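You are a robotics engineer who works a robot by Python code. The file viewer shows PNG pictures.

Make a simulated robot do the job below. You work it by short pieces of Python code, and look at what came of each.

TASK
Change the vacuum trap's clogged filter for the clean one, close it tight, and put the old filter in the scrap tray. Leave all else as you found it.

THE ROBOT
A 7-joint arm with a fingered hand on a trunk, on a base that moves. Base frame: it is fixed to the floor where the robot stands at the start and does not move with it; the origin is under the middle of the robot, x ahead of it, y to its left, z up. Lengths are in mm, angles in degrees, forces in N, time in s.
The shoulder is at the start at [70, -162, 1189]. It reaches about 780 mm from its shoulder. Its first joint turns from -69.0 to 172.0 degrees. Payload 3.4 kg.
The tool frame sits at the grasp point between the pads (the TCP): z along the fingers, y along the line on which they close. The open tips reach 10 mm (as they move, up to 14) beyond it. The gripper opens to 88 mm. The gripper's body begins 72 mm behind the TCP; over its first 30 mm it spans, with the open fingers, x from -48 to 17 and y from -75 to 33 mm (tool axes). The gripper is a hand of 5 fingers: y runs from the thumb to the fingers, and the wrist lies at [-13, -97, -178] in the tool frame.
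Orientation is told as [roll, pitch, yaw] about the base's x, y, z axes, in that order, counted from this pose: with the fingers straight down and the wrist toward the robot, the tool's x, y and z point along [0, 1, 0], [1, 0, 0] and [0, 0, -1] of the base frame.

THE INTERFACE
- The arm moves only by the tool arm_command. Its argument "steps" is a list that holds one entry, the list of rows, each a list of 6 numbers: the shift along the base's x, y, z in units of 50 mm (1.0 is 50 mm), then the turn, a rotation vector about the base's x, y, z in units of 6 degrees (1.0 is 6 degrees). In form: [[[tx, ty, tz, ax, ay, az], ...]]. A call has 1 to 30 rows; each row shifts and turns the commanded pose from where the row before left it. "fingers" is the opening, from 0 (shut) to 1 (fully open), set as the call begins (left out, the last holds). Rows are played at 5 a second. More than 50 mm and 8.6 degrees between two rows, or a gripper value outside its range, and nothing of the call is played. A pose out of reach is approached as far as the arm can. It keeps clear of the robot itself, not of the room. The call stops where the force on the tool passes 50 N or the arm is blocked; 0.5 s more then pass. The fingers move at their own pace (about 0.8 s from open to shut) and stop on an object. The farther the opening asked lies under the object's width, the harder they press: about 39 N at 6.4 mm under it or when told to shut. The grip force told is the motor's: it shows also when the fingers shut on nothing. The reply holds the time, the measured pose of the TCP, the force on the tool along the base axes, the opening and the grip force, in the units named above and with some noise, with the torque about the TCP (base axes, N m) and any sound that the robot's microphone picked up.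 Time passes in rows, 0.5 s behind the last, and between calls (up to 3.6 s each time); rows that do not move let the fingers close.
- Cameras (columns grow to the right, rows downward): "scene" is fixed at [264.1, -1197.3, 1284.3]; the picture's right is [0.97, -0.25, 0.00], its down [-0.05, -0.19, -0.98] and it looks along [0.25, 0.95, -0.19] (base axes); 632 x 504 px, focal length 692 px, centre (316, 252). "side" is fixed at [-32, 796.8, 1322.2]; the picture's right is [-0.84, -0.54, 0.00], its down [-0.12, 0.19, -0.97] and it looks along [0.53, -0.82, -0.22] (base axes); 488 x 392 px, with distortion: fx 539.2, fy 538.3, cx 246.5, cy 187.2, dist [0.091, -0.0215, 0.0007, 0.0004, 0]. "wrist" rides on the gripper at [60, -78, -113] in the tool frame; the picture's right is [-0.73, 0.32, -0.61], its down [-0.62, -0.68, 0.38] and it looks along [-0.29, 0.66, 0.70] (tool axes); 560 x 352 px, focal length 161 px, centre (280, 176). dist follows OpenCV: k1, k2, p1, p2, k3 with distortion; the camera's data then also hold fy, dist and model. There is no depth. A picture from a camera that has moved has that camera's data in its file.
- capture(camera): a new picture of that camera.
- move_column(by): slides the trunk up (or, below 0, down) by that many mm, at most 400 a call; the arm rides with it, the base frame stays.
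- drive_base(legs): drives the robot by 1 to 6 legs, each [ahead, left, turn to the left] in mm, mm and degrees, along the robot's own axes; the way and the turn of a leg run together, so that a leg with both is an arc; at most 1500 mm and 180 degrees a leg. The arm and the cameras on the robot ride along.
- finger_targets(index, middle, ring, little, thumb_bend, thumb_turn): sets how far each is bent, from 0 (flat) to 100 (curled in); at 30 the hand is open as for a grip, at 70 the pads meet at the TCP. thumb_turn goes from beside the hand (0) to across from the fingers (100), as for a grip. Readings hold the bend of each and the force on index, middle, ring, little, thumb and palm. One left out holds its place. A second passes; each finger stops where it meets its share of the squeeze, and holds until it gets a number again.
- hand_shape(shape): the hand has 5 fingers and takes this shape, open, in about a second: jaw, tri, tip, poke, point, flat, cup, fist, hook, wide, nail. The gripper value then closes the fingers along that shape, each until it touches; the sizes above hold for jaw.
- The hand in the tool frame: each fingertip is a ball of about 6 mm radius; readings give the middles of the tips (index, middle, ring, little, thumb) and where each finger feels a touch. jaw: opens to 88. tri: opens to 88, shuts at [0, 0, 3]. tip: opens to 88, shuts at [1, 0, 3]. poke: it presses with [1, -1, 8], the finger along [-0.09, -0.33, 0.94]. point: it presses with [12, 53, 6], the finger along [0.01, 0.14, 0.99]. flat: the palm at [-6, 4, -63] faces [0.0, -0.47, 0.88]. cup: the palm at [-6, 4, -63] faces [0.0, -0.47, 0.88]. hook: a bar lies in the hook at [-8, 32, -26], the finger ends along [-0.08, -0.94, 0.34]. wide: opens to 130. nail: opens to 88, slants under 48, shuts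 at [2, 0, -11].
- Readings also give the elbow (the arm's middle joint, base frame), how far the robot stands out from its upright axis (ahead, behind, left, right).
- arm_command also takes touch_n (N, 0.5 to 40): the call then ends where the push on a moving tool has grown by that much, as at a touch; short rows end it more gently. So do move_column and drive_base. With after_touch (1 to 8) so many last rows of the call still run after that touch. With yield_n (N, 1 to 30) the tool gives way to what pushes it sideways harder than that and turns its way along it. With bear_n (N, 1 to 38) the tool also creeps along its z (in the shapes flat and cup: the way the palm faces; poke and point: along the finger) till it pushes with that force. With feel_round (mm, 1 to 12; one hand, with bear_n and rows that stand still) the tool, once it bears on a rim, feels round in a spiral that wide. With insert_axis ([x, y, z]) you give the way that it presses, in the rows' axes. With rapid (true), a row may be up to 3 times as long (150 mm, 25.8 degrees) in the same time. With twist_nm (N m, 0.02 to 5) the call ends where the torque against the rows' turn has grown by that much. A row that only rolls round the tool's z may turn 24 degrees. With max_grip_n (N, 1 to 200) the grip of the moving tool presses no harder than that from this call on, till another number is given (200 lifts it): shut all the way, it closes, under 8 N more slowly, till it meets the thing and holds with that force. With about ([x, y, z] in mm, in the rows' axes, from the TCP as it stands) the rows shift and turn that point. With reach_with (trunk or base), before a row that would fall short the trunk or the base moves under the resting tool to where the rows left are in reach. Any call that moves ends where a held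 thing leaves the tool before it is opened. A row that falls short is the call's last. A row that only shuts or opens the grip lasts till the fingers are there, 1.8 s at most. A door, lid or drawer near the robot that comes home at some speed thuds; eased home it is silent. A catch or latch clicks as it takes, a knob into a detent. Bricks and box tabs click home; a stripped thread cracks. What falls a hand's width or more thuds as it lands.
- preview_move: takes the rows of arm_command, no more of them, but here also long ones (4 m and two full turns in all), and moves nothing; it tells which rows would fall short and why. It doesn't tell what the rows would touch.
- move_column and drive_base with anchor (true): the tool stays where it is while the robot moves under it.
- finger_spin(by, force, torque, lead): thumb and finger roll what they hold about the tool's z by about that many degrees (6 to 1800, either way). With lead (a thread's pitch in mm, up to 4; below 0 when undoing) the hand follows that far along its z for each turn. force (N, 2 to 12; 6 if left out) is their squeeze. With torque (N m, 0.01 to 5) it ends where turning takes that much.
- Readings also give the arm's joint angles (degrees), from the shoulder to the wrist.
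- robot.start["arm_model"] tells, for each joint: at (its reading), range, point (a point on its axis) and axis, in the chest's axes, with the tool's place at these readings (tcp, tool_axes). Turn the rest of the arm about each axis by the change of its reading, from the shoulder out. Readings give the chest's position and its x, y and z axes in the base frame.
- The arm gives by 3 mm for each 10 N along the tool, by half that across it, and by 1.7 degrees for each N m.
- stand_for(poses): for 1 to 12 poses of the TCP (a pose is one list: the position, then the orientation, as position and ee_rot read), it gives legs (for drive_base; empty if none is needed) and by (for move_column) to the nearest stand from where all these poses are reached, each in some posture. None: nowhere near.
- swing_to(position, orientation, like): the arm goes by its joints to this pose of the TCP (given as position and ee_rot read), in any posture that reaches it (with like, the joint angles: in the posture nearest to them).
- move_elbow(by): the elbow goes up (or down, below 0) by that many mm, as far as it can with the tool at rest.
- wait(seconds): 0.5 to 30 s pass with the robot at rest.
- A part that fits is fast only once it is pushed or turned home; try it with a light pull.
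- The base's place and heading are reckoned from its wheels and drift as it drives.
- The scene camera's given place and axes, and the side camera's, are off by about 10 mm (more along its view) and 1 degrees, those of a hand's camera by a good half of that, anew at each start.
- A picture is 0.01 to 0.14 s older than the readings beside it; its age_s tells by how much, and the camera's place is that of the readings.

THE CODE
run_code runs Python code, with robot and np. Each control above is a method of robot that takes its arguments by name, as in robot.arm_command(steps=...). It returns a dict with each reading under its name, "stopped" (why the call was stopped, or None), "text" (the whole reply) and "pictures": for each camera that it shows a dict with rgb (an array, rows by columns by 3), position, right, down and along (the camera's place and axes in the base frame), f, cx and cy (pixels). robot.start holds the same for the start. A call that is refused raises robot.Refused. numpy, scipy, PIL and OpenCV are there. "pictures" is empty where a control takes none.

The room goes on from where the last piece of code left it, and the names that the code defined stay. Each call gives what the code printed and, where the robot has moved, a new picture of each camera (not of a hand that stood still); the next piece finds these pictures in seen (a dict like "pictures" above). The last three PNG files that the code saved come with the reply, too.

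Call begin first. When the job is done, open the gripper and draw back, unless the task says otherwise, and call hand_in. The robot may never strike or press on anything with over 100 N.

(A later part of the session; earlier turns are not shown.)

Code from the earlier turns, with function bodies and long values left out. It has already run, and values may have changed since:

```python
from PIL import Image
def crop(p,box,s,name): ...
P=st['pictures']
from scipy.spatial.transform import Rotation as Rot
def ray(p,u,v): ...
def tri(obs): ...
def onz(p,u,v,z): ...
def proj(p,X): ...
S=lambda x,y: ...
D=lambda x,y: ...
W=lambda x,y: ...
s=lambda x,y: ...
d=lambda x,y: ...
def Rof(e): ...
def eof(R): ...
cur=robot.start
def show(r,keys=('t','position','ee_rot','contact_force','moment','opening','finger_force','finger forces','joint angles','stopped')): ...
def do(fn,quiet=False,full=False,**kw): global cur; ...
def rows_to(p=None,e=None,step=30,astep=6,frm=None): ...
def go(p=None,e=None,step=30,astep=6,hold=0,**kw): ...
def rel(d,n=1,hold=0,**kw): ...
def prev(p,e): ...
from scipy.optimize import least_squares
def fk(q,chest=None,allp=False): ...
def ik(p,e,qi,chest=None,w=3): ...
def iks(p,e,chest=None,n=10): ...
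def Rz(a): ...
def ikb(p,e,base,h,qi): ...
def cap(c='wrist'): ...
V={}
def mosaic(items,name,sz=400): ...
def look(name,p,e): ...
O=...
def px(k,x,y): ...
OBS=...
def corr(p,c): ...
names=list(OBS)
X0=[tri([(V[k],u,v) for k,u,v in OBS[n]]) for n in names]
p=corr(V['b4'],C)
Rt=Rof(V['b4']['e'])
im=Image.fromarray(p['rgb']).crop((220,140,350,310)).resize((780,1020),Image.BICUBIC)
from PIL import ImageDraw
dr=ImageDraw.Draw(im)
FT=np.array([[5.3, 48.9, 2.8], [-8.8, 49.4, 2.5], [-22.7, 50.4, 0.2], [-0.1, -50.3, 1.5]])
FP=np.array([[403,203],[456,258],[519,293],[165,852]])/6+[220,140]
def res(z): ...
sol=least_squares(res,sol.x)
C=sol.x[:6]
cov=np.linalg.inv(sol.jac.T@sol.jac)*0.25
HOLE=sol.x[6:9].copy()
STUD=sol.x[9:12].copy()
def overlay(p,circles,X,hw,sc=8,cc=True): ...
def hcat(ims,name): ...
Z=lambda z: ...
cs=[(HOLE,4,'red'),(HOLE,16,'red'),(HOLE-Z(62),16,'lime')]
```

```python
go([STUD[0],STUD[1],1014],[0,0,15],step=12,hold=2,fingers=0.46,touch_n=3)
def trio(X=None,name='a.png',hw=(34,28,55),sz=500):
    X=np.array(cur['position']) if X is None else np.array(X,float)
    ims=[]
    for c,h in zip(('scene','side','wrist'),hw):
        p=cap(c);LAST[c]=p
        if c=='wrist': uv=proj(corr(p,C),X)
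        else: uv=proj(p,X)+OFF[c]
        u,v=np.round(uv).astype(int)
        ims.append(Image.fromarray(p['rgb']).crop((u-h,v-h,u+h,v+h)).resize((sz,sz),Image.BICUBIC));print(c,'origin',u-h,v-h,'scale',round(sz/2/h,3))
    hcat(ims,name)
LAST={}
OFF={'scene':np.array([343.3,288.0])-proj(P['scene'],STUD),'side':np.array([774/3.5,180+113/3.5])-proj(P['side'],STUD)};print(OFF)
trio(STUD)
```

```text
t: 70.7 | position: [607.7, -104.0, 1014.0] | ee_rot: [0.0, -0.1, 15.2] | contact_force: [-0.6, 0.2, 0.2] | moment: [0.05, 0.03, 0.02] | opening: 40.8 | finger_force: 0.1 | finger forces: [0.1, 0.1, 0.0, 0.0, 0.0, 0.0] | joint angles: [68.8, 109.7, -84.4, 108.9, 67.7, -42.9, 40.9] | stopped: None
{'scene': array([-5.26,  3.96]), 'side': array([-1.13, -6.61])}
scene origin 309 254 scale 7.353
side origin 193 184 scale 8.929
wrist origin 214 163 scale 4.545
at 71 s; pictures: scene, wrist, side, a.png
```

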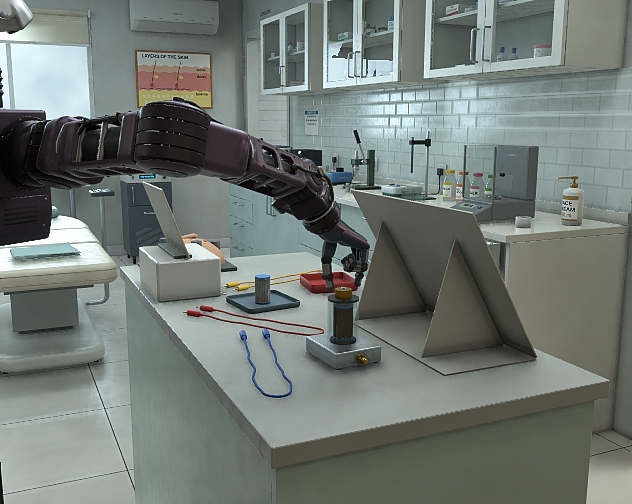

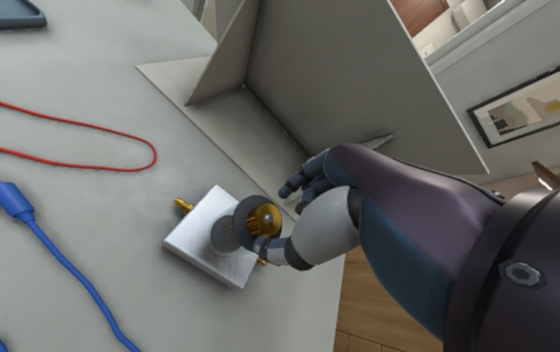

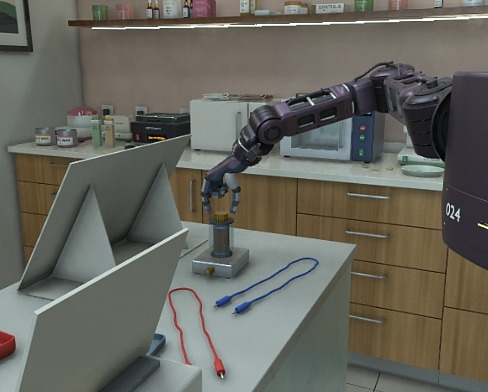

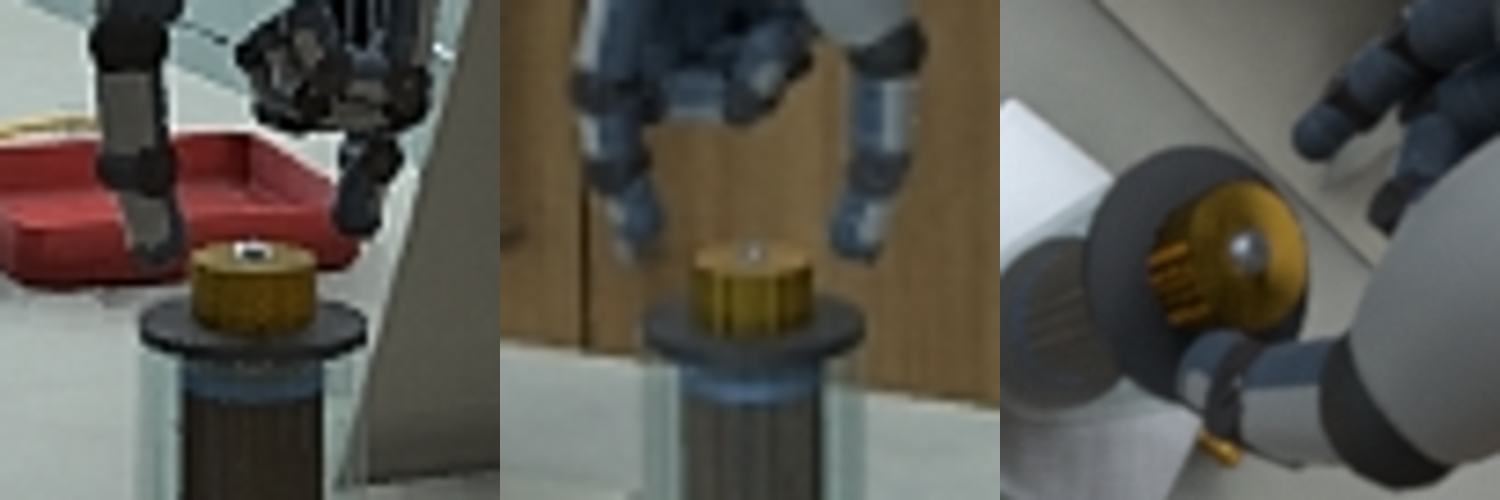

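```python
def meanpose(n=4):
    ps=[];es=[]
    for i in range(n):
        r=do('wait',seconds=0.5,quiet=True);ps.append(r['position']);es.append(r['ee_rot'])
    return np.mean(ps,0),np.mean(es,0)
print(meanpose())
r=rel([-0.7,0,-24],n=12,touch_n=2,fingers=0.42)
print(meanpose(), cur['mean force'],cur['finger forces'])
trio(STUD)
```

```text
(array([ 607.7 , -103.97, 1014.1 ]), array([ 0. , -0.1, 15.2]))
t: 75.5 | position: [605.8, -103.3, 997.1] | ee_rot: [0.0, -0.2, 15.2] | contact_force: [0.4, 0.7, 1.4] | moment: [0.04, 0.0, -0.01] | opening: 37.2 | finger_force: 0.1 | finger forces: [0.5, 0.1, 0.0, 0.0, 0.0, 0.1] | joint angles: [67.9, 109.0, -86.9, 108.6, 64.8, -40.1, 43.5] | stopped: stopped in row 11: the force on the tool changed by as much as was asked; the commanded pose now lies on the row's line, as far along as the tool got
(array([ 605.65, -103.22,  997.15]), array([ 0.  , -0.17, 15.2 ])) [-0.13, 0.75, 0.56] [0.1, 0.0, 0.0, 0.1, 0.1, 0.0]
scene origin 309 254 scale 7.353
side origin 193 184 scale 8.929
wrist origin 226 158 scale 4.545
at 78 s; pictures: scene, wrist, side, a.png
```

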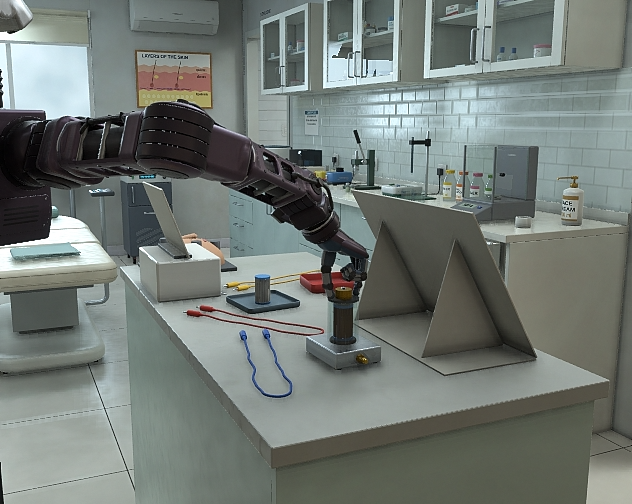

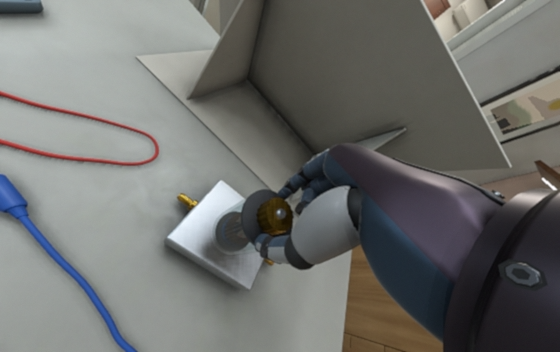

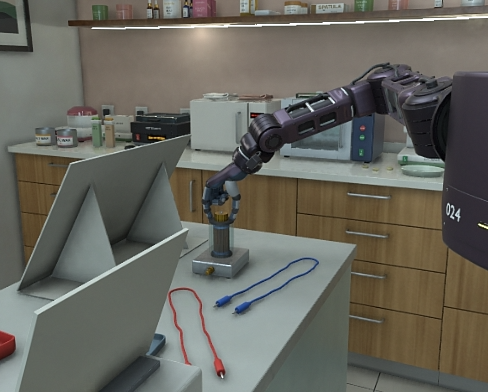

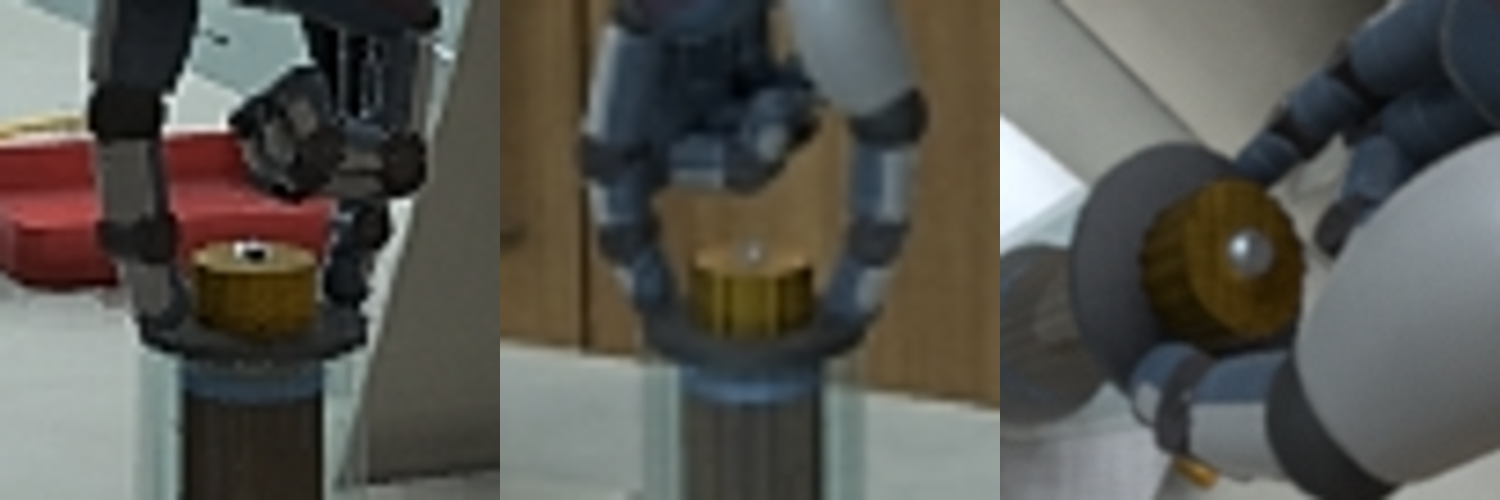

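```python
rel([0.5,0,2.5],hold=1)
r=do('arm_command',steps=[[[0]*6]*6],fingers=0,max_grip_n=6,full=True)
trio(STUD)
```

```text
t: 78.0 | position: [608.0, -103.3, 999.1] | ee_rot: [0.0, -0.1, 15.2] | contact_force: [-0.4, -0.1, 0.5] | moment: [0.04, 0.0, 0.0] | opening: 35.3 | finger_force: 0.2 | finger forces: [0.0, 0.1, 0.0, 0.0, 0.0, 0.1] | joint angles: [67.9, 109.0, -86.4, 108.5, 65.5, -40.5, 42.9] | stopped: None
t: 80.4
position: [608.2, -103.3, 999.0]
ee_rot: [0.0, -0.1, 15.2]
contact_force: [0.4, 0.0, -0.3]
mean force: [0.02, -0.3, 0.04]
moment: [-0.02, -0.03, 0.01]
opening: 24.5
finger_force: 5.6
shape: tip
bend: [59.0, 99.0, 100.0, 100.0, 57.0, 100.0]
finger forces: [5.1, 0.0, 0.0, 0.1, 4.8, 0.1]
fingertips: [[-0.7, 16.8, 4.4], [-6.9, -2.4, -47.7], [-20.3, -5.0, -52.5], [-31.0, -6.5, -57.5], [-0.3, -21.2, 2.2]]
touch: [[0.6, 13.8, 3.1], -, -, -, [0.3, -15.2, 2.3]]
joint angles: [67.9, 109.0, -86.4, 108.5, 65.4, -40.5, 43.0]
elbow: [314.8, -288.2, 1263.6]
joints allow a turn about the tool's z of: [50.0, -10.0]
trunk travel left (down, up): [-719.0, 221.0]
robot x, y, heading: [-5.5, 48.1, 43.5]
stands out: [379.0, 261.0, 261.0, 587.0]
chest position: [-3.4, 43.7, 1232.0]
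chest axes: [[0.7257, 0.6881, 0.0004], [-0.6881, 0.7257, 0.0027], [0.0016, -0.0022, 1.0]]
stops so far: 2
scene origin 309 254 scale 7.353
side origin 193 184 scale 8.929
wrist origin 224 160 scale 4.545
at 80 s; pictures: scene, wrist, side, a.png
```

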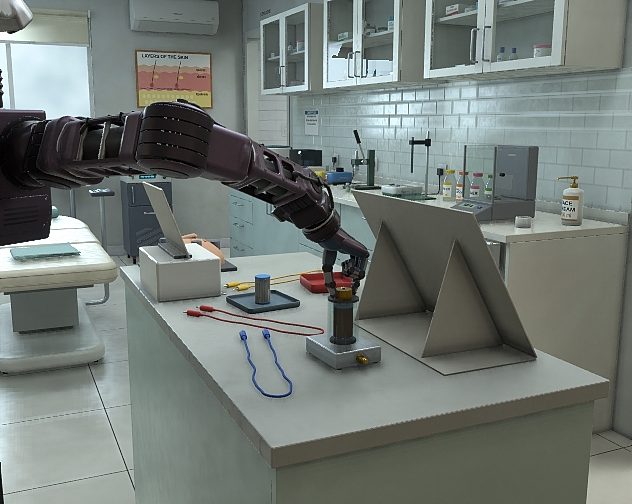

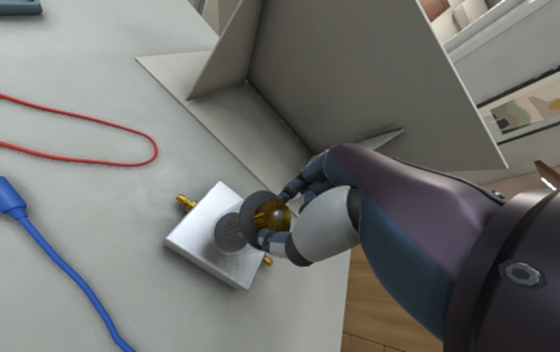

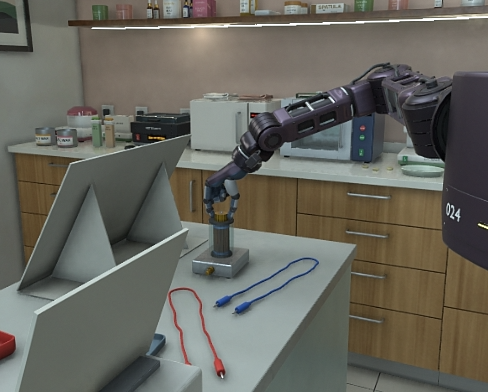

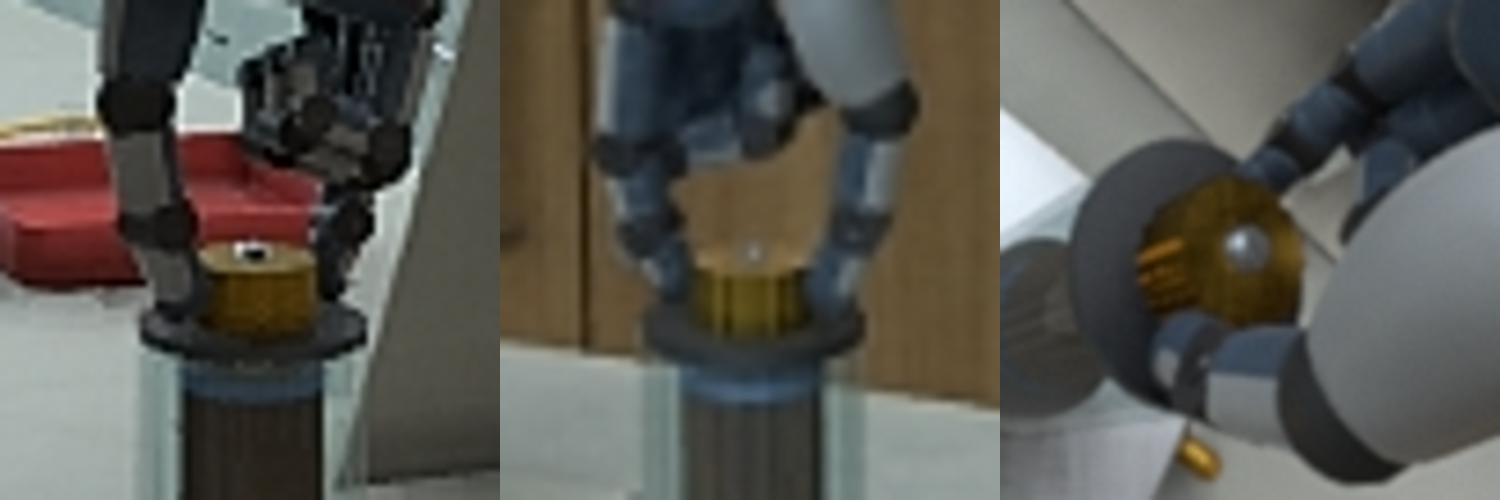

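```python
print(robot.preview_move(steps=[[[0,0,0,0,0,0.5]]*12])['text'])
rel([-1.0,-0.2,0],hold=1)
r=do('arm_command',steps=[[[0]*6]*4],fingers=0,max_grip_n=25)
print(r['fingertips'],r.get('touch'))
def brief(r): print(r['position'],r['ee_rot'],'F',r['contact_force'],'M',r['moment'],'op',r['opening'],r['finger forces'],r['stopped'] or '',[l for l in r['text'].split('\n') if 'sound' in l or 'heard' in l or 'reach' in l])
for i in range(8):
    r=do('arm_command',steps=[[[0,0,0,0,0,2/6]]],quiet=True,twist_nm=0.6);brief(r)
    if abs(r['moment'][2])>0.6 or r['stopped']: break
trio(STUD-Z(40),hw=(50,40,75))
```

```text
every row is in reach
fingertips at the last pose, as now bent (base frame): [[618.0, -91.0, 996.0], [611.0, -110.0, 1047.0], [620.0, -121.0, 1053.0], [627.0, -128.0, 1057.0], [594.0, -120.0, 998.0]]
t: 81.1 | position: [607.5, -103.4, 999.0] | ee_rot: [0.0, -0.2, 15.2] | contact_force: [1.6, -1.1, 0.6] | moment: [0.01, 0.01, -0.05] | opening: 23.3 | finger_force: 5.5 | finger forces: [6.7, 0.1, 0.0, 0.0, 5.0, 0.1] | joint angles: [67.9, 109.1, -86.4, 108.8, 65.1, -40.5, 43.3] | stopped: None
t: 82.0 | position: [606.1, -103.8, 1000.4] | ee_rot: [0.0, -0.2, 15.1] | contact_force: [0.6, -0.9, -0.7] | moment: [0.04, -0.01, -0.02] | opening: 20.2 | finger_force: 25.0 | finger forces: [23.7, 0.0, 0.0, 0.1, 23.2, 0.0] | joint angles: [67.9, 109.2, -86.5, 108.9, 65.0, -40.5, 43.5] | stopped: None
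[[0.2, 16.5, 2.8], [-6.4, -2.2, -49.0], [-21.3, -3.3, -55.5], [-31.4, -4.3, -58.6], [0.6, -18.2, 2.4]] [[0.7, 14.5, 2.6], None, None, None, [-1.2, -14.4, 1.7]]
[605.7, -104.1, 1000.3] [0.1, -0.2, 17.0] F [1.9, 0.6, 1.0] M [-0.01, 0.0, 0.02] op 20.1 [25.6, 0.0, 0.0, 0.1, 23.1, 0.0]  []
[605.9, -104.1, 1000.2] [0.0, -0.1, 19.1] F [1.6, -0.2, 1.1] M [-0.05, -0.01, -0.01] op 20.2 [25.1, 0.1, 0.0, 0.0, 23.7, 0.0]  []
[606.0, -104.3, 1000.3] [-0.1, -0.2, 21.0] F [1.3, -1.4, -0.2] M [0.0, -0.04, -0.04] op 20.2 [25.2, 0.1, 0.1, 0.0, 23.7, 0.0]  []
[605.9, -104.3, 1000.4] [0.1, -0.2, 22.9] F [2.3, -0.3, 0.1] M [0.02, -0.03, -0.02] op 20.2 [25.8, 0.1, 0.1, 0.0, 23.2, 0.0]  []
[606.8, -104.1, 1000.1] [0.2, -0.3, 24.9] F [0.9, 0.5, 0.5] M [0.04, 0.01, -0.06] op 20.0 [24.9, 0.0, 0.1, 0.0, 24.0, 0.0]  []
[606.7, -103.9, 1000.2] [-0.2, 0.1, 26.8] F [0.8, 0.9, -0.2] M [-0.03, -0.05, -0.02] op 19.9 [24.6, 0.0, 0.1, 0.0, 24.4, 0.1]  []
[606.8, -103.9, 1000.2] [-0.3, 0.1, 28.8] F [0.7, -0.1, 0.9] M [0.01, -0.05, -0.05] op 19.9 [24.4, 0.1, 0.1, 0.0, 24.5, 0.1]  []
[606.8, -103.9, 1000.2] [-0.2, 0.1, 30.8] F [-0.6, 0.8, 0.2] M [0.0, 0.0, -0.03] op 19.8 [24.3, 0.1, 0.1, 0.0, 24.6, 0.0]  []
scene origin 293 261 scale 5.0
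side origin 181 190 scale 6.25
wrist origin 181 147 scale 3.333
at 88 s; pictures: scene, wrist, side, a.png
```

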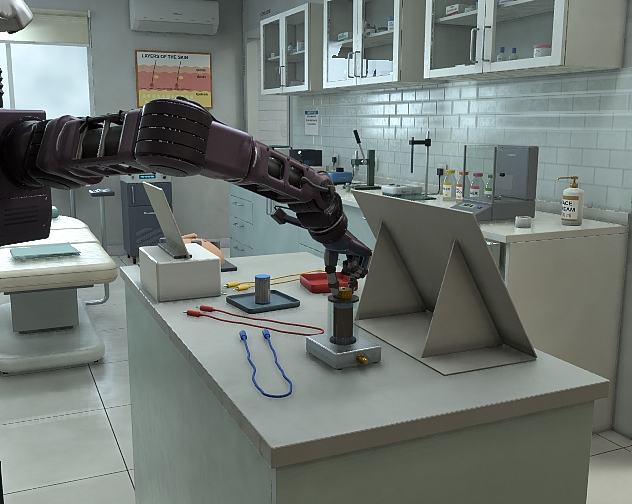

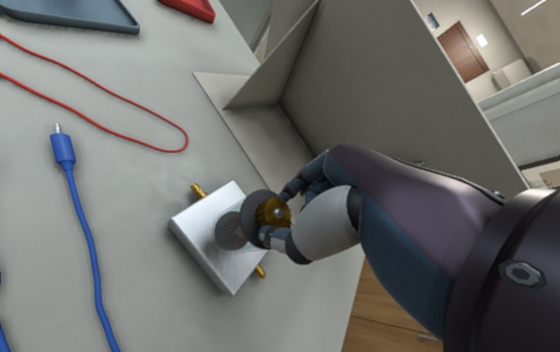

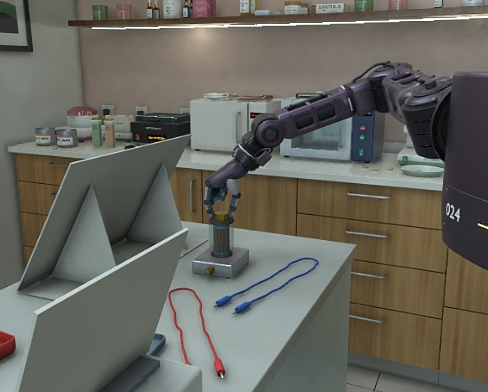

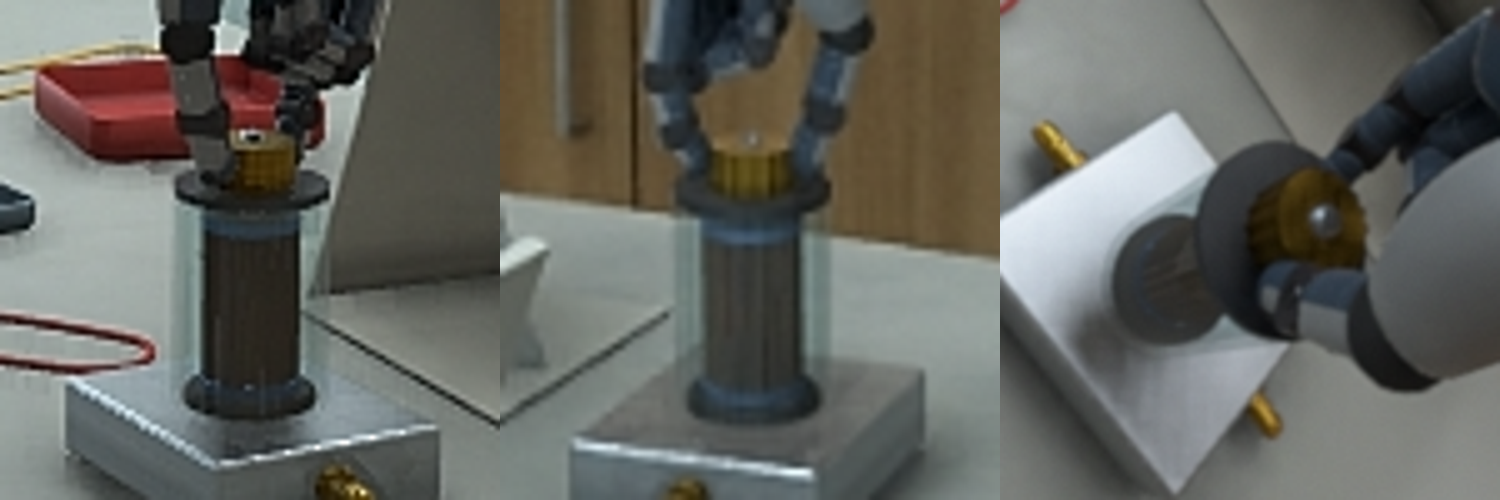

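```python
r=do('arm_command',steps=[[[0]*6]*3],fingers=0.42,max_grip_n=12,quiet=True)
go([606.8,-103.6,1000],[0,0,15],hold=1)
r=do('finger_spin',by=-360,lead=-1.25,force=8,full=True)
trio(STUD)
```

```text
t: 90.1 | position: [605.6, -104.1, 999.9] | ee_rot: [0.1, -0.3, 15.0] | contact_force: [-0.3, 0.7, -0.2] | moment: [-0.02, 0.02, -0.03] | opening: 36.9 | finger_force: 0.1 | finger forces: [0.0, 0.0, 0.0, 0.0, 0.0, 0.0] | joint angles: [65.6, 109.3, -85.2, 108.8, 65.1, -39.4, 44.1] | stopped: None
t: 93.2
position: [607.7, -104.1, 999.0]
ee_rot: [0.1, -0.2, 15.0]
contact_force: [1.1, 0.0, -0.3]
mean force: [1.3, -0.07, 0.05]
moment: [0.01, -0.02, -0.01]
opening: 24.7
finger_force: 8.3
shape: tip
bend: [59.0, 100.0, 100.0, 100.0, 58.0, 100.0]
finger forces: [8.0, 0.0, 0.1, 0.0, 7.5, 0.0]
fingertips: [[0.9, 17.9, 3.2], [-6.8, -1.4, -50.0], [-20.8, -4.5, -54.0], [-31.4, -5.4, -59.4], [0.0, -18.3, 2.0]]
touch: [[0.0, 13.8, 3.2], -, -, -, [1.1, -15.0, 1.9]]
joint angles: [65.6, 109.2, -85.1, 108.7, 65.3, -39.5, 43.9]
elbow: [314.6, -283.6, 1267.1]
trunk travel left (down, up): [-719.0, 221.0]
robot x, y, heading: [-5.5, 48.1, 43.5]
stands out: [379.0, 261.0, 261.0, 587.0]
chest position: [-4.1, 45.5, 1232.2]
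chest axes: [[0.7257, 0.6881, 0.0002], [-0.688, 0.7257, 0.0029], [0.0019, -0.0023, 1.0]]
stops so far: 2
fingers rolled: 0.0
strokes: 0
stopped: the arm has no room for the strokes
scene origin 309 254 scale 7.353
side origin 193 184 scale 8.929
wrist origin 223 158 scale 4.545
at 93 s; pictures: scene, wrist, side, a.png
```

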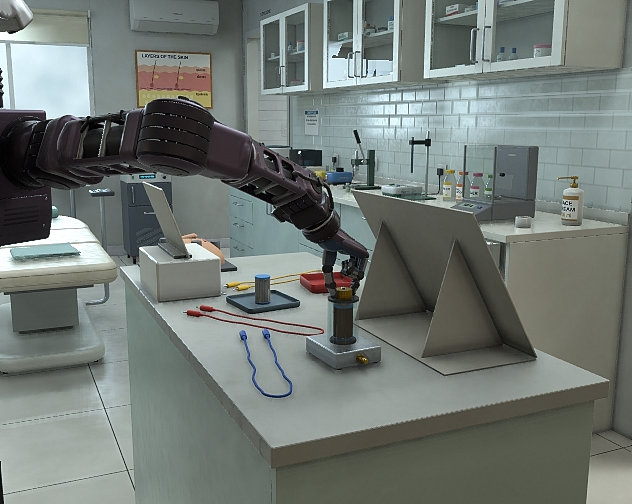

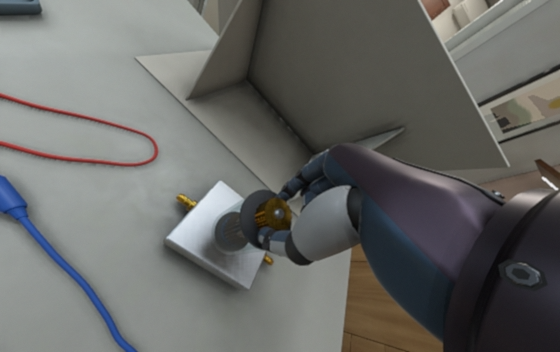

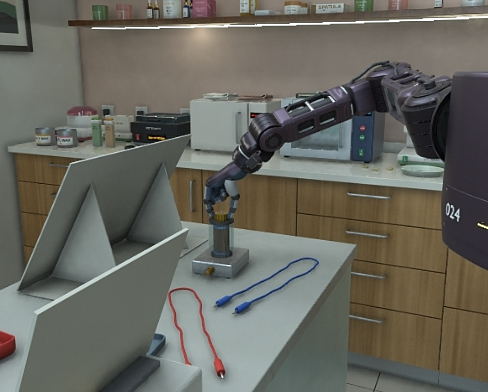

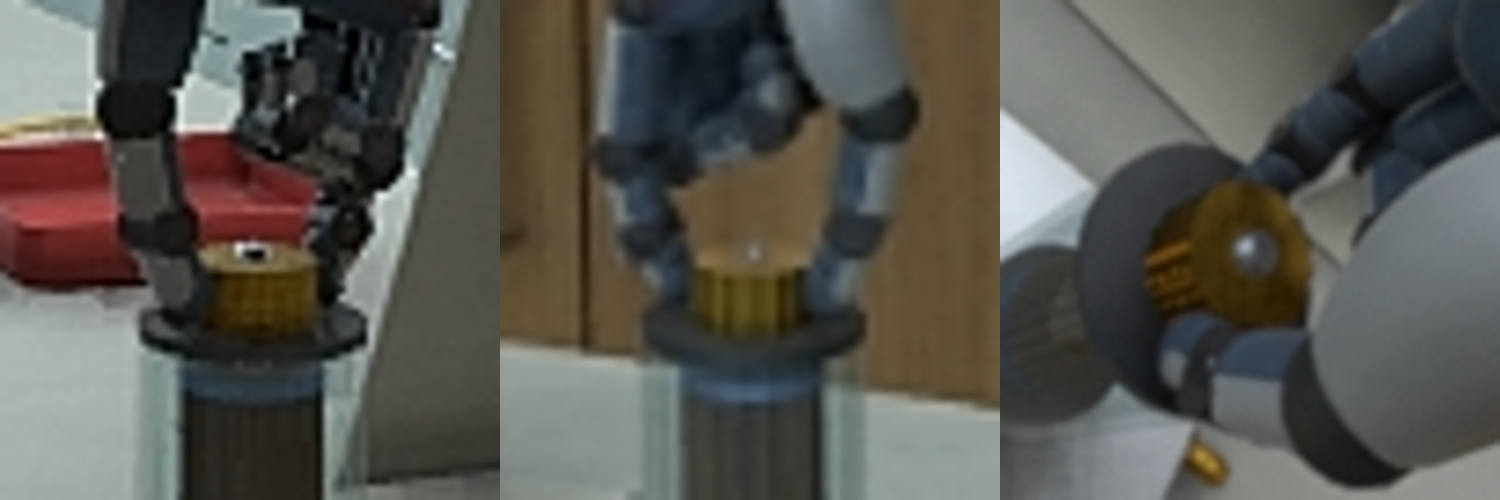

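```python
for sg in (1,-1):
    print(robot.preview_move(steps=[[[0,0,0,0,0,sg*5/6]]*24])['text'])
base=[-5,47,43.5]
for h in (1232,1300,1350):
  q=np.array(cur['joint angles'])
  for y in (-60,-45,-30,-15,15,45,60,75,90):
    qq,er,m=ikb([607,-103.5,1000],[0,0,y],base,h,q);print(h,y,round(er),round(m),np.round(qq))
```

```text
would fall short: row 22, 23, 24 (row 22: joint 6 at its end (1 is at the shoulder); short by 3.0 mm and 6.0 degrees; no clear posture reaches the last pose from here; it does with the base 100.0 mm ahead and 0.0 to the left; it does with the tool turned by [-11.0, -11.0, 0.0] degrees about the base axes; with reach_with the robot looks for a place from which the rows are in reach)
fingertips at the last pose, as now bent (base frame): [[593.0, -92.0, 997.0], [613.0, -101.0, 1050.0], [624.0, -92.0, 1054.0], [632.0, -86.0, 1059.0], [620.0, -117.0, 998.0]]
every row is in reach
fingertips at the last pose, as now bent (base frame): [[603.0, -122.0, 997.0], [600.0, -100.0, 1050.0], [587.0, -95.0, 1054.0], [578.0, -91.0, 1059.0], [612.0, -86.0, 998.0]]
1232 -60 0 20 [-27. 123. -17. 104.  78. -61. 134.]
1232 -45 0 22 [-16. 119. -24. 109.  66. -59. 126.]
1232 -30 0 26 [ -2. 114. -34. 112.  57. -55. 113.]
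1232 -15 0 31 [ 16. 111. -49. 113.  52. -48.  97.]
1232 15 0 36 [ 38. 111. -68. 108.  66. -29.  51.]
1232 45 0 39 [ 67. 108. -87.  95. 110. -36. -24.]
1232 60 0 35 [ 75. 105. -92.  88. 123. -46. -49.]
1232 75 0 24 [ 71. 101. -88.  79. 133. -57. -70.]
1232 90 0 13 [ 53.  96. -71.  70. 139. -68. -87.]
1300 -60 6 0 [ 118.   84. -147.   99.   56.  -81.  129.]
1300 -45 0 21 [-32. 109. -12. 105.  56. -60. 131.]
1300 -30 0 24 [-10. 103. -30. 108.  46. -57. 117.]
1300 -15 0 33 [ 15. 102. -53. 108.  40. -48. 103.]
1300 15 0 41 [ 25. 105. -67. 103.  44. -21.  73.]
1300 45 0 45 [ 63. 102. -96.  91. 119. -23. -33.]
1300 60 0 30 [  74.  100. -104.   83.  134.  -35.  -62.]
1300 75 0 19 [ 66.  96. -97.  74. 145. -47. -82.]
1300 90 0 17 [ 35.  91. -65.  65. 147. -61. -97.]
1350 -60 0 2 [  68.   82. -101.   95.   51.  -79.  131.]
1350 -45 0 9 [ 44.  86. -78. 100.  43. -72. 121.]
1350 -30 0 20 [ 12.  90. -49. 102.  38. -61. 113.]
1350 -15 0 34 [ 14.  94. -56. 103.  33. -47. 107.]
1350 15 0 46 [ 20.  98. -68.  98.  28. -19.  87.]
1350 45 0 48 [ -5.  99. -49.  86.   7.  12.  88.]
1350 60 0 52 [  4.  95. -53.  78. -11.  27.  90.]
1350 75 0 38 [ 11.  90. -53.  68. -22.  43.  85.]
1350 90 0 22 [ 31.  85. -67.  58. -30.  59.  77.]
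at 93 s; pictures: scene, wrist, side
```

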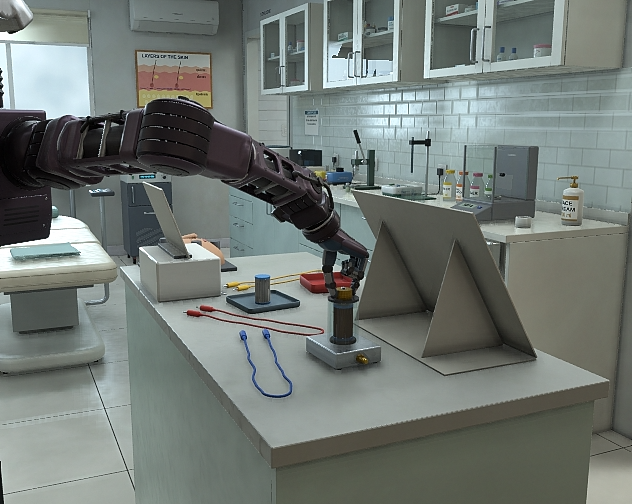

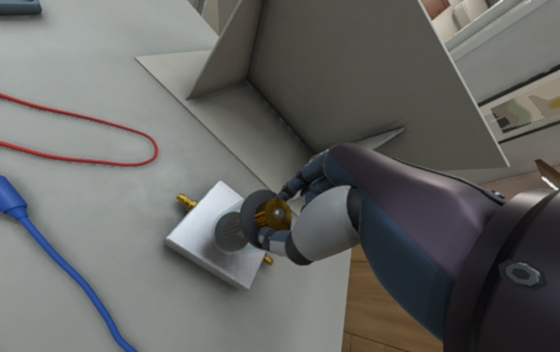

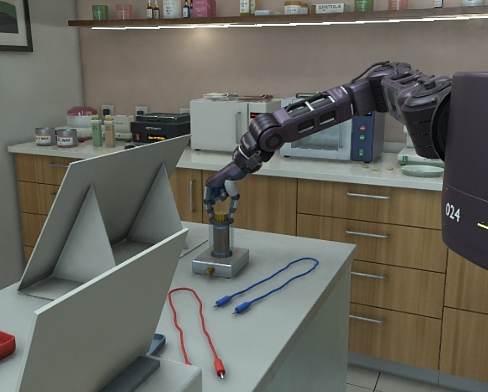

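```python
def turn(a,dz=0,step=8,**kw):
    n=int(np.ceil(abs(a)/step-1e-6))
    return do('arm_command',steps=[[[0,0,dz/50/n,0,0,a/6/n]]*n],quiet=True,**kw)
def grip(f,n=4,**kw): return do('arm_command',steps=[[[0]*6]*n],fingers=f,quiet=True,**kw)
brief(grip(0.42))
brief(turn(-55,touch_n=5))
brief(grip(0,max_grip_n=10));print(cur['fingertips'][0],cur['fingertips'][4],cur.get('touch'))
for i in range(6):
    r=turn(20,dz=0.07,step=5);brief(r)
    if r['stopped'] or np.linalg.norm(r['contact_force'])>7: break
print(cur['joint angles'])
trio(STUD)
```

```text
[607.4, -104.1, 999.5] [0.1, -0.2, 15.0] F [0.0, 0.0, 0.7] M [-0.03, -0.01, 0.01] op 35.4 [0.0, 0.0, 0.0, 0.0, 0.1, 0.0]  []
[607.4, -104.1, 999.3] [-0.1, -0.2, -39.9] F [-0.8, 1.3, -1.1] M [0.03, 0.03, 0.03] op 35.4 [0.1, 0.0, 0.0, 0.0, 0.1, 0.0]  []
[607.5, -104.5, 999.1] [-0.2, -0.3, -39.9] F [0.3, -1.6, 0.3] M [-0.05, -0.08, -0.03] op 24.6 [9.7, 0.1, 0.0, 0.0, 8.4, 0.1]  []
[-0.6, 17.0, 4.1] [0.1, -18.6, 1.9] [[0.9, 13.9, 3.9], None, None, None, [0.0, -15.5, 1.8]]
[608.1, -104.6, 999.4] [-0.3, -0.2, -19.9] F [0.7, -1.2, 0.0] M [-0.01, 0.02, -0.05] op 24.0 [9.3, 0.1, 0.0, 0.0, 8.5, 0.0]  []
[606.9, -104.8, 1000.1] [0.1, -0.3, 0.1] F [1.8, -0.2, 0.7] M [0.02, 0.03, -0.05] op 23.2 [9.6, 0.0, 0.1, 0.0, 8.1, 0.1]  []
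[607.3, -104.4, 1000.2] [0.0, -0.6, 20.4] F [-0.3, -0.1, -0.1] M [-0.04, 0.02, -0.03] op 23.0 [9.1, 0.1, 0.0, 0.0, 8.9, 0.1]  []
[607.6, -103.4, 999.6] [-0.1, -0.2, 40.1] F [1.3, 0.8, -0.7] M [0.01, 0.03, -0.03] op 23.0 [9.4, 0.0, 0.0, 0.1, 8.2, 0.0]  []
[606.4, -103.3, 999.3] [0.1, -0.4, 60.5] F [2.2, 1.9, -0.9] M [0.03, -0.02, -0.04] op 22.7 [10.3, 0.0, 0.0, 0.0, 7.7, 0.0]  []
[606.5, -103.2, 999.4] [0.0, -0.5, 80.1] F [-0.3, 2.2, -0.1] M [-0.01, -0.01, 0.0] op 22.5 [10.1, 0.0, 0.0, 0.0, 8.1, 0.0]  []
[74.0, 98.9, -92.9, 76.5, 135.4, -58.0, -77.0]
scene origin 309 254 scale 7.353
side origin 193 184 scale 8.929
wrist origin 224 162 scale 4.545
at 107 s; pictures: scene, wrist, side, a.png
```

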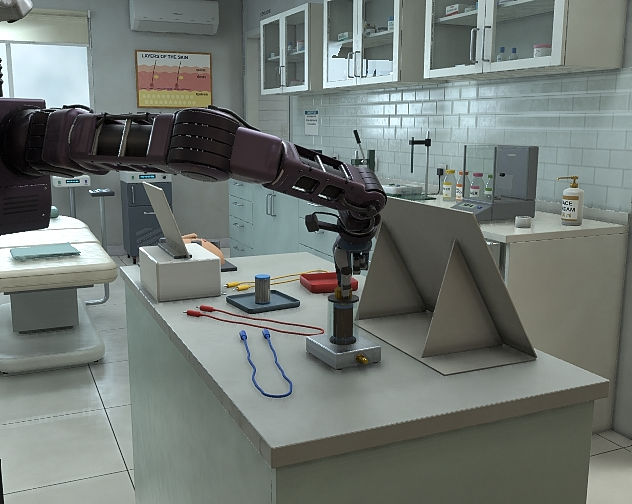

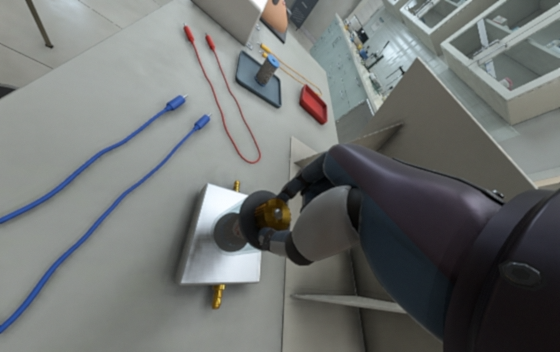

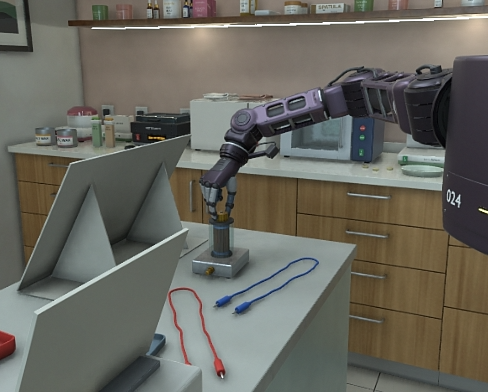

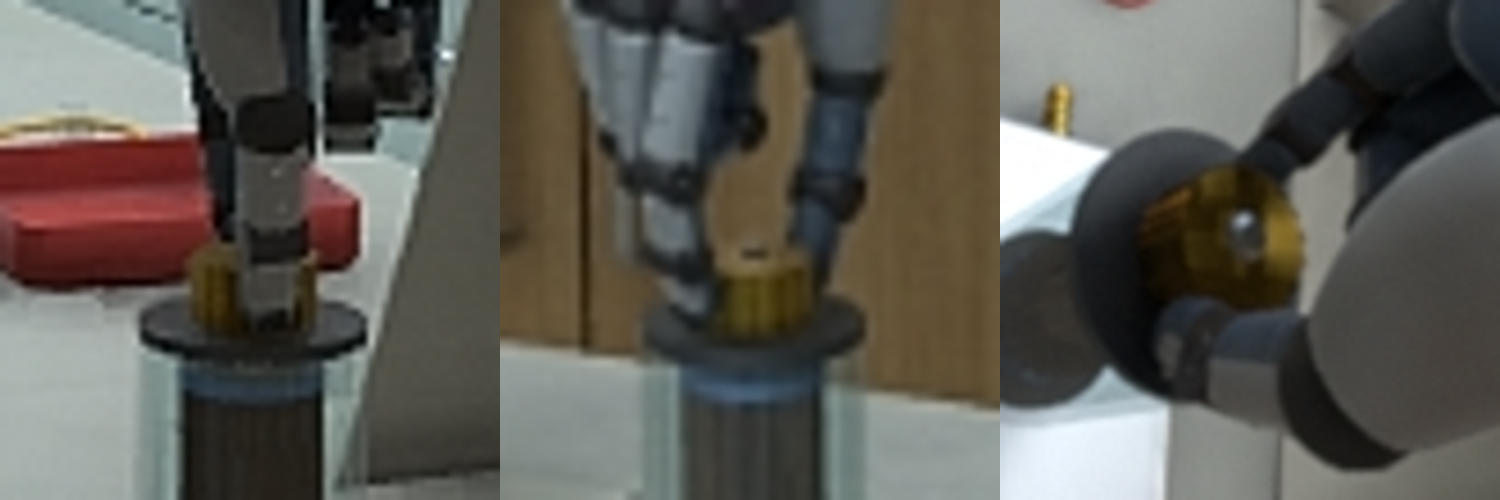

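```python
def still(n=3): return do('arm_command',steps=[[[0]*6]*n],quiet=True)
def pull(h=2.5):
    f0=still()['mean force']
    r=do('arm_command',steps=[[[0,0,h/50/3,0,0,0]]*3+[[0]*6]*3],quiet=True);f1=r['mean force'];z=r['position'][2]
    do('arm_command',steps=[[[0,0,-h/50/2,0,0,0]]*2],quiet=True)
    return np.array(f0),np.array(f1),z
print(pull())
tot=136
def unstroke(dz=0.45,a=120):
    global tot
    grip(0.42,3);r=turn(-a,step=10);assert not r['stopped'],r['text']
    grip(0,4,max_grip_n=10)
    r=turn(a,dz=dz,step=6);assert not r['stopped'],r['text']
    tot+=a
    f0,f1,z=pull();print(tot,r['position'],r['ee_rot'],r['moment'],'f0',f0,'f1',f1,z,r['opening'],[l for l in r['text'].split('\n') if 'sound' in l or 'heard' in l or 'reach' in l])
    return f1[2]-f0[2]
for i in range(3):
    df=unstroke()
    if df>-1: break
trio(STUD)
```

```text
(array([-0.04,  2.04,  0.03]), array([-0.67,  2.47, -3.94]), 1001.6)
256 [607.1, -102.7, 1001.1] [-0.3, -0.5, 80.2] [0.0, 0.02, -0.06] f0 [ 0.24 -0.72  0.04] f1 [ 0.93 -0.56 -2.21] 1001.6 24.3 []
376 [606.8, -102.8, 999.9] [-0.3, -0.4, 80.0] [0.01, 0.03, -0.03] f0 [0.5  2.4  1.41] f1 [ 0.2   2.72 -2.23] 999.5 24.2 []
496 [607.1, -104.9, 999.9] [-0.4, -0.5, 79.8] [0.01, -0.01, 0.0] f0 [-1.85  2.87  0.58] f1 [-1.16  2.54 -2.5 ] 1000.9 23.8 []
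scene origin 309 254 scale 7.353
side origin 193 184 scale 8.929
wrist origin 226 160 scale 4.545
at 150 s; pictures: scene, wrist, side, a.png
```

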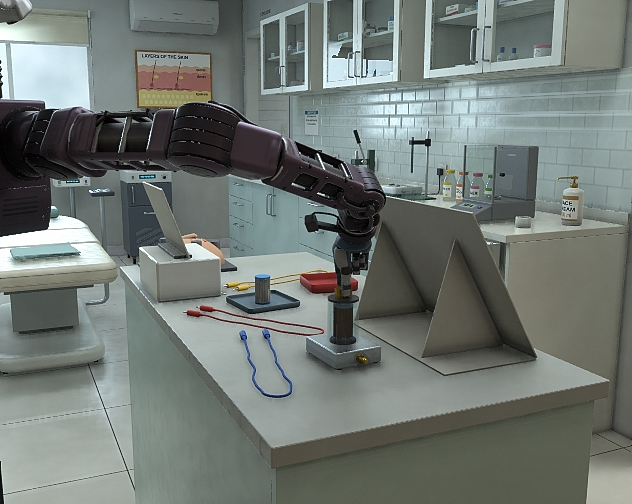

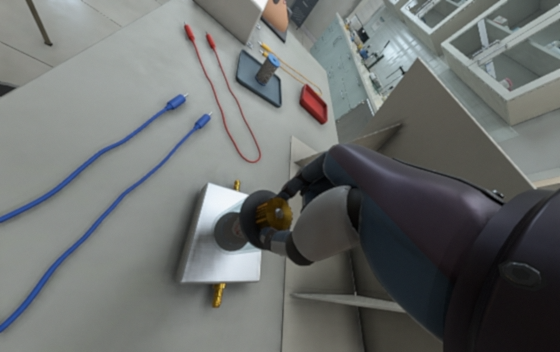

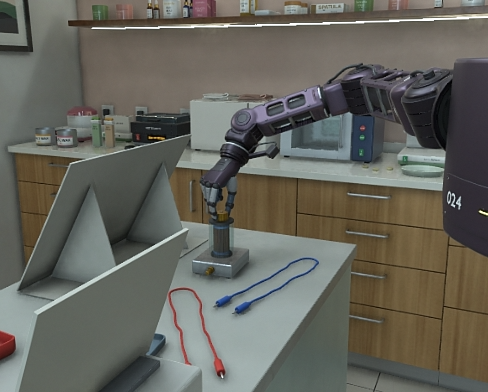

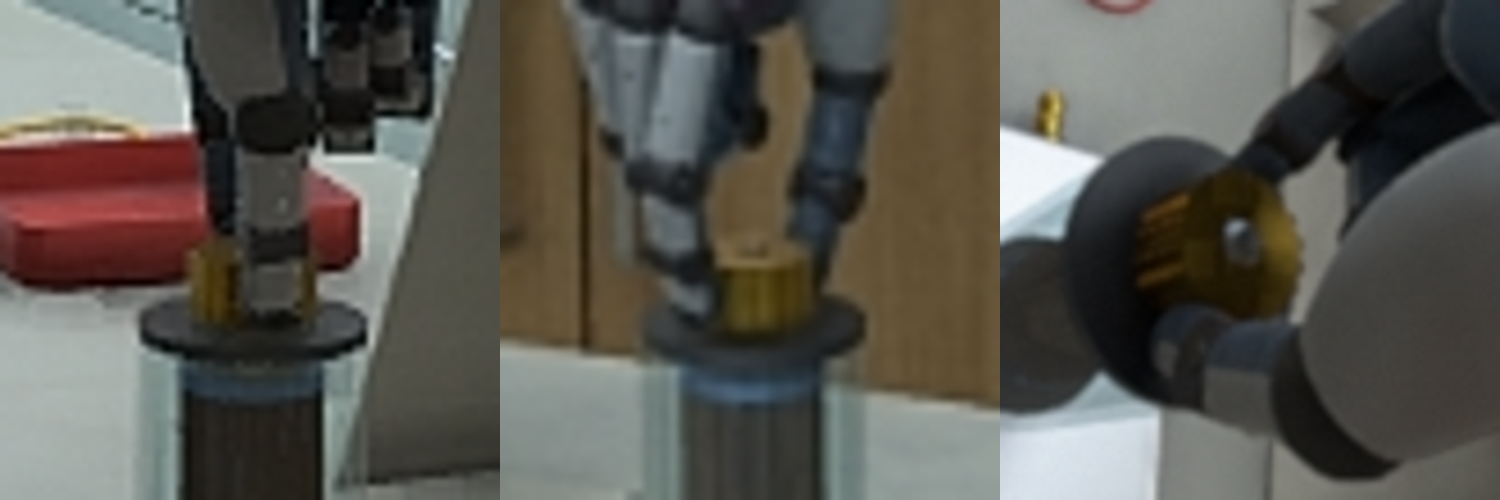

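```python
for i in range(8):
    df=unstroke(dz=0.55)
    if df>-1: print('free?');break
trio(STUD)
```

```text
616 [606.3, -102.8, 998.6] [0.0, -0.4, 80.2] [0.03, 0.0, -0.03] f0 [-1.17  3.06  1.61] f1 [-0.78  3.39 -2.01] 1001.5 23.1 []
736 [606.6, -102.9, 1000.4] [0.0, -0.6, 80.0] [0.0, 0.0, -0.04] f0 [1.15 1.83 1.56] f1 [ 0.2   1.77 -1.87] 1000.6 25.5 []
856 [607.8, -103.5, 1000.7] [0.0, -0.4, 80.0] [0.03, -0.03, -0.05] f0 [-1.81  3.55  0.61] f1 [-2.35  2.98 -2.61] 1001.2 24.0 []
976 [607.7, -104.8, 999.6] [-0.2, -0.7, 80.4] [-0.01, 0.0, -0.04] f0 [ 0.31 -0.08  0.95] f1 [-0.47  1.92 -3.21] 1000.6 22.5 []
1096 [608.0, -104.5, 999.3] [-0.3, -0.6, 80.4] [-0.01, -0.01, -0.04] f0 [0.55 2.1  0.66] f1 [-0.25  2.16 -2.95] 1000.8 23.2 []
1216 [607.6, -104.4, 999.8] [-0.5, -0.4, 80.0] [0.03, 0.0, -0.01] f0 [-1.96  0.99  0.48] f1 [ 0.14  1.85 -2.34] 1002.3 25.6 []
1336 [607.8, -104.1, 1000.0] [-0.2, -0.5, 80.3] [0.04, -0.02, -0.03] f0 [1.61 2.3  1.52] f1 [ 1.29  1.79 -1.88] 1001.7 23.4 []
1456 [607.1, -103.7, 999.6] [-0.4, -0.3, 80.2] [0.03, 0.0, 0.0] f0 [-1.46  2.44  0.13] f1 [-0.39  1.83 -1.02] 1001.6 24.1 []
scene origin 309 254 scale 7.353
side origin 193 184 scale 8.929
wrist origin 226 159 scale 4.545
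at 258 s; pictures: scene, wrist, side, a.png
```

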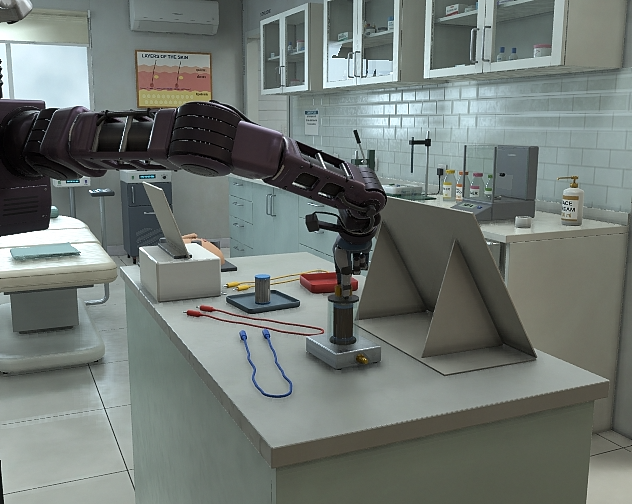

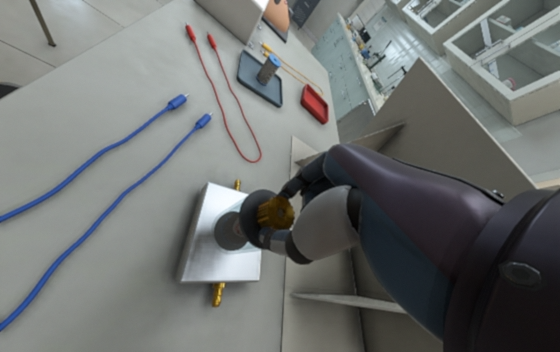

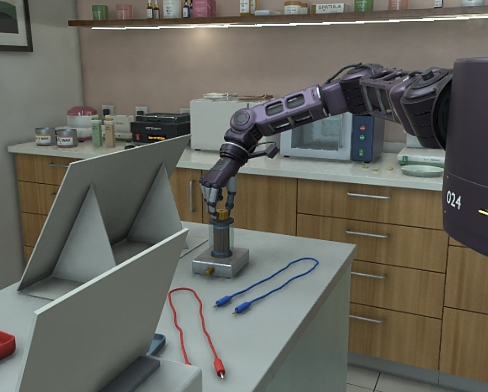

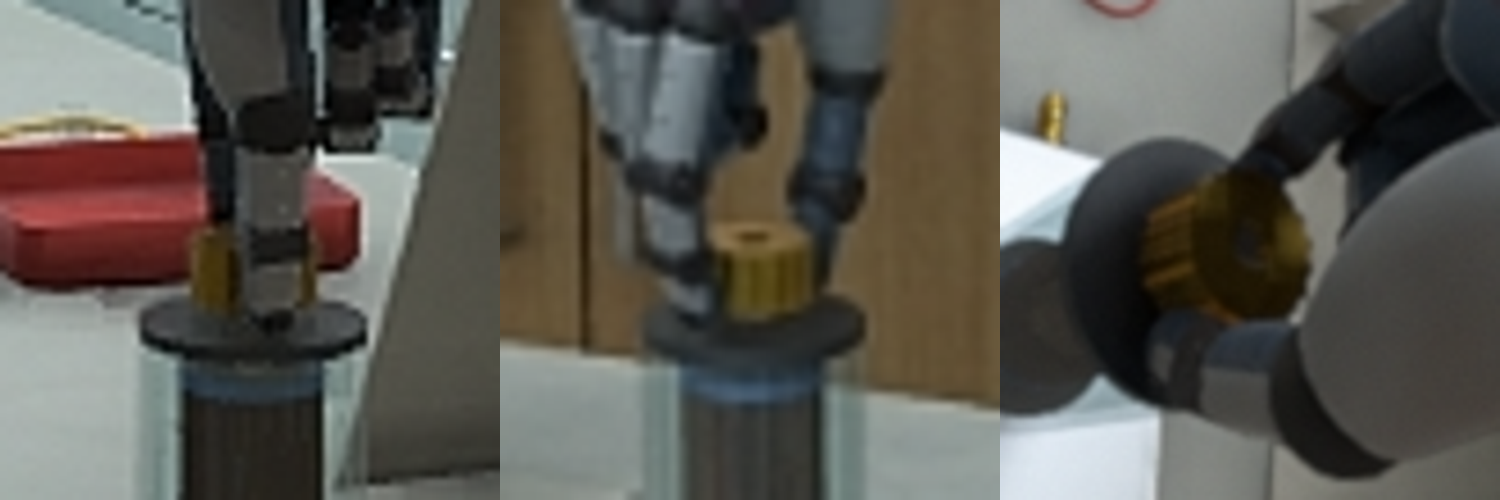

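```python
brief(grip(0.42,3))
brief(rel([0,0.5,5],hold=2,quiet=True))
def unstroke(zt,a=120):
    global tot
    grip(0.42,3);r=turn(-a,step=10);assert not r['stopped'],r['text']
    dz=zt-r['position'][2]
    if abs(dz)>0.9: rel([0,0,round(dz*2)/2],quiet=True)
    grip(0,4,max_grip_n=10)
    r=turn(a,step=6);assert not r['stopped'],r['text']
    tot+=a
    f0,f1,z=pull();print(tot,r['position'],r['ee_rot'],r['moment'],'f0',f0,'f1',f1,z,r['opening'],[l for l in r['text'].split('\n') if 'sound' in l or 'heard' in l or 'reach' in l])
    return f1[2]
def pull(h=3):
    f0=still()['mean force']
    r=do('arm_command',steps=[[[0,0,h/50/3,0,0,0]]*3+[[0]*6]*3],quiet=True);f1=r['mean force'];z=r['position'][2]
    do('arm_command',steps=[[[0,0,-h/50/3,0,0,0]]*3],quiet=True)
    return np.array(f0),np.array(f1),z
for i in range(6):
    df=unstroke(1000+tot/360*1.22)
    if df>-1.4: print('free?');break
trio(STUD)
```

```text
[606.4, -103.4, 1000.1] [-0.2, -0.1, 80.3] F [-0.5, 0.1, 0.7] M [-0.01, 0.04, 0.03] op 35.7 [0.1, 0.0, 0.1, 0.1, 0.1, 0.0]  []
[604.9, -104.9, 1004.7] [-0.2, -0.1, 80.3] F [-0.3, 0.4, 1.3] M [0.0, 0.01, 0.03] op 35.7 [0.1, 0.1, 0.0, 0.1, 0.0, 0.0]  []
1576 [606.0, -102.9, 1004.8] [-0.3, -0.5, 80.2] [0.06, -0.03, -0.02] f0 [-0.52  1.64 -0.05] f1 [-1.24  2.41 -1.04] 1006.9 25.2 []
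free?
scene origin 309 254 scale 7.353
side origin 193 184 scale 8.929
wrist origin 223 161 scale 4.545
at 273 s; pictures: scene, wrist, side, a.png
```

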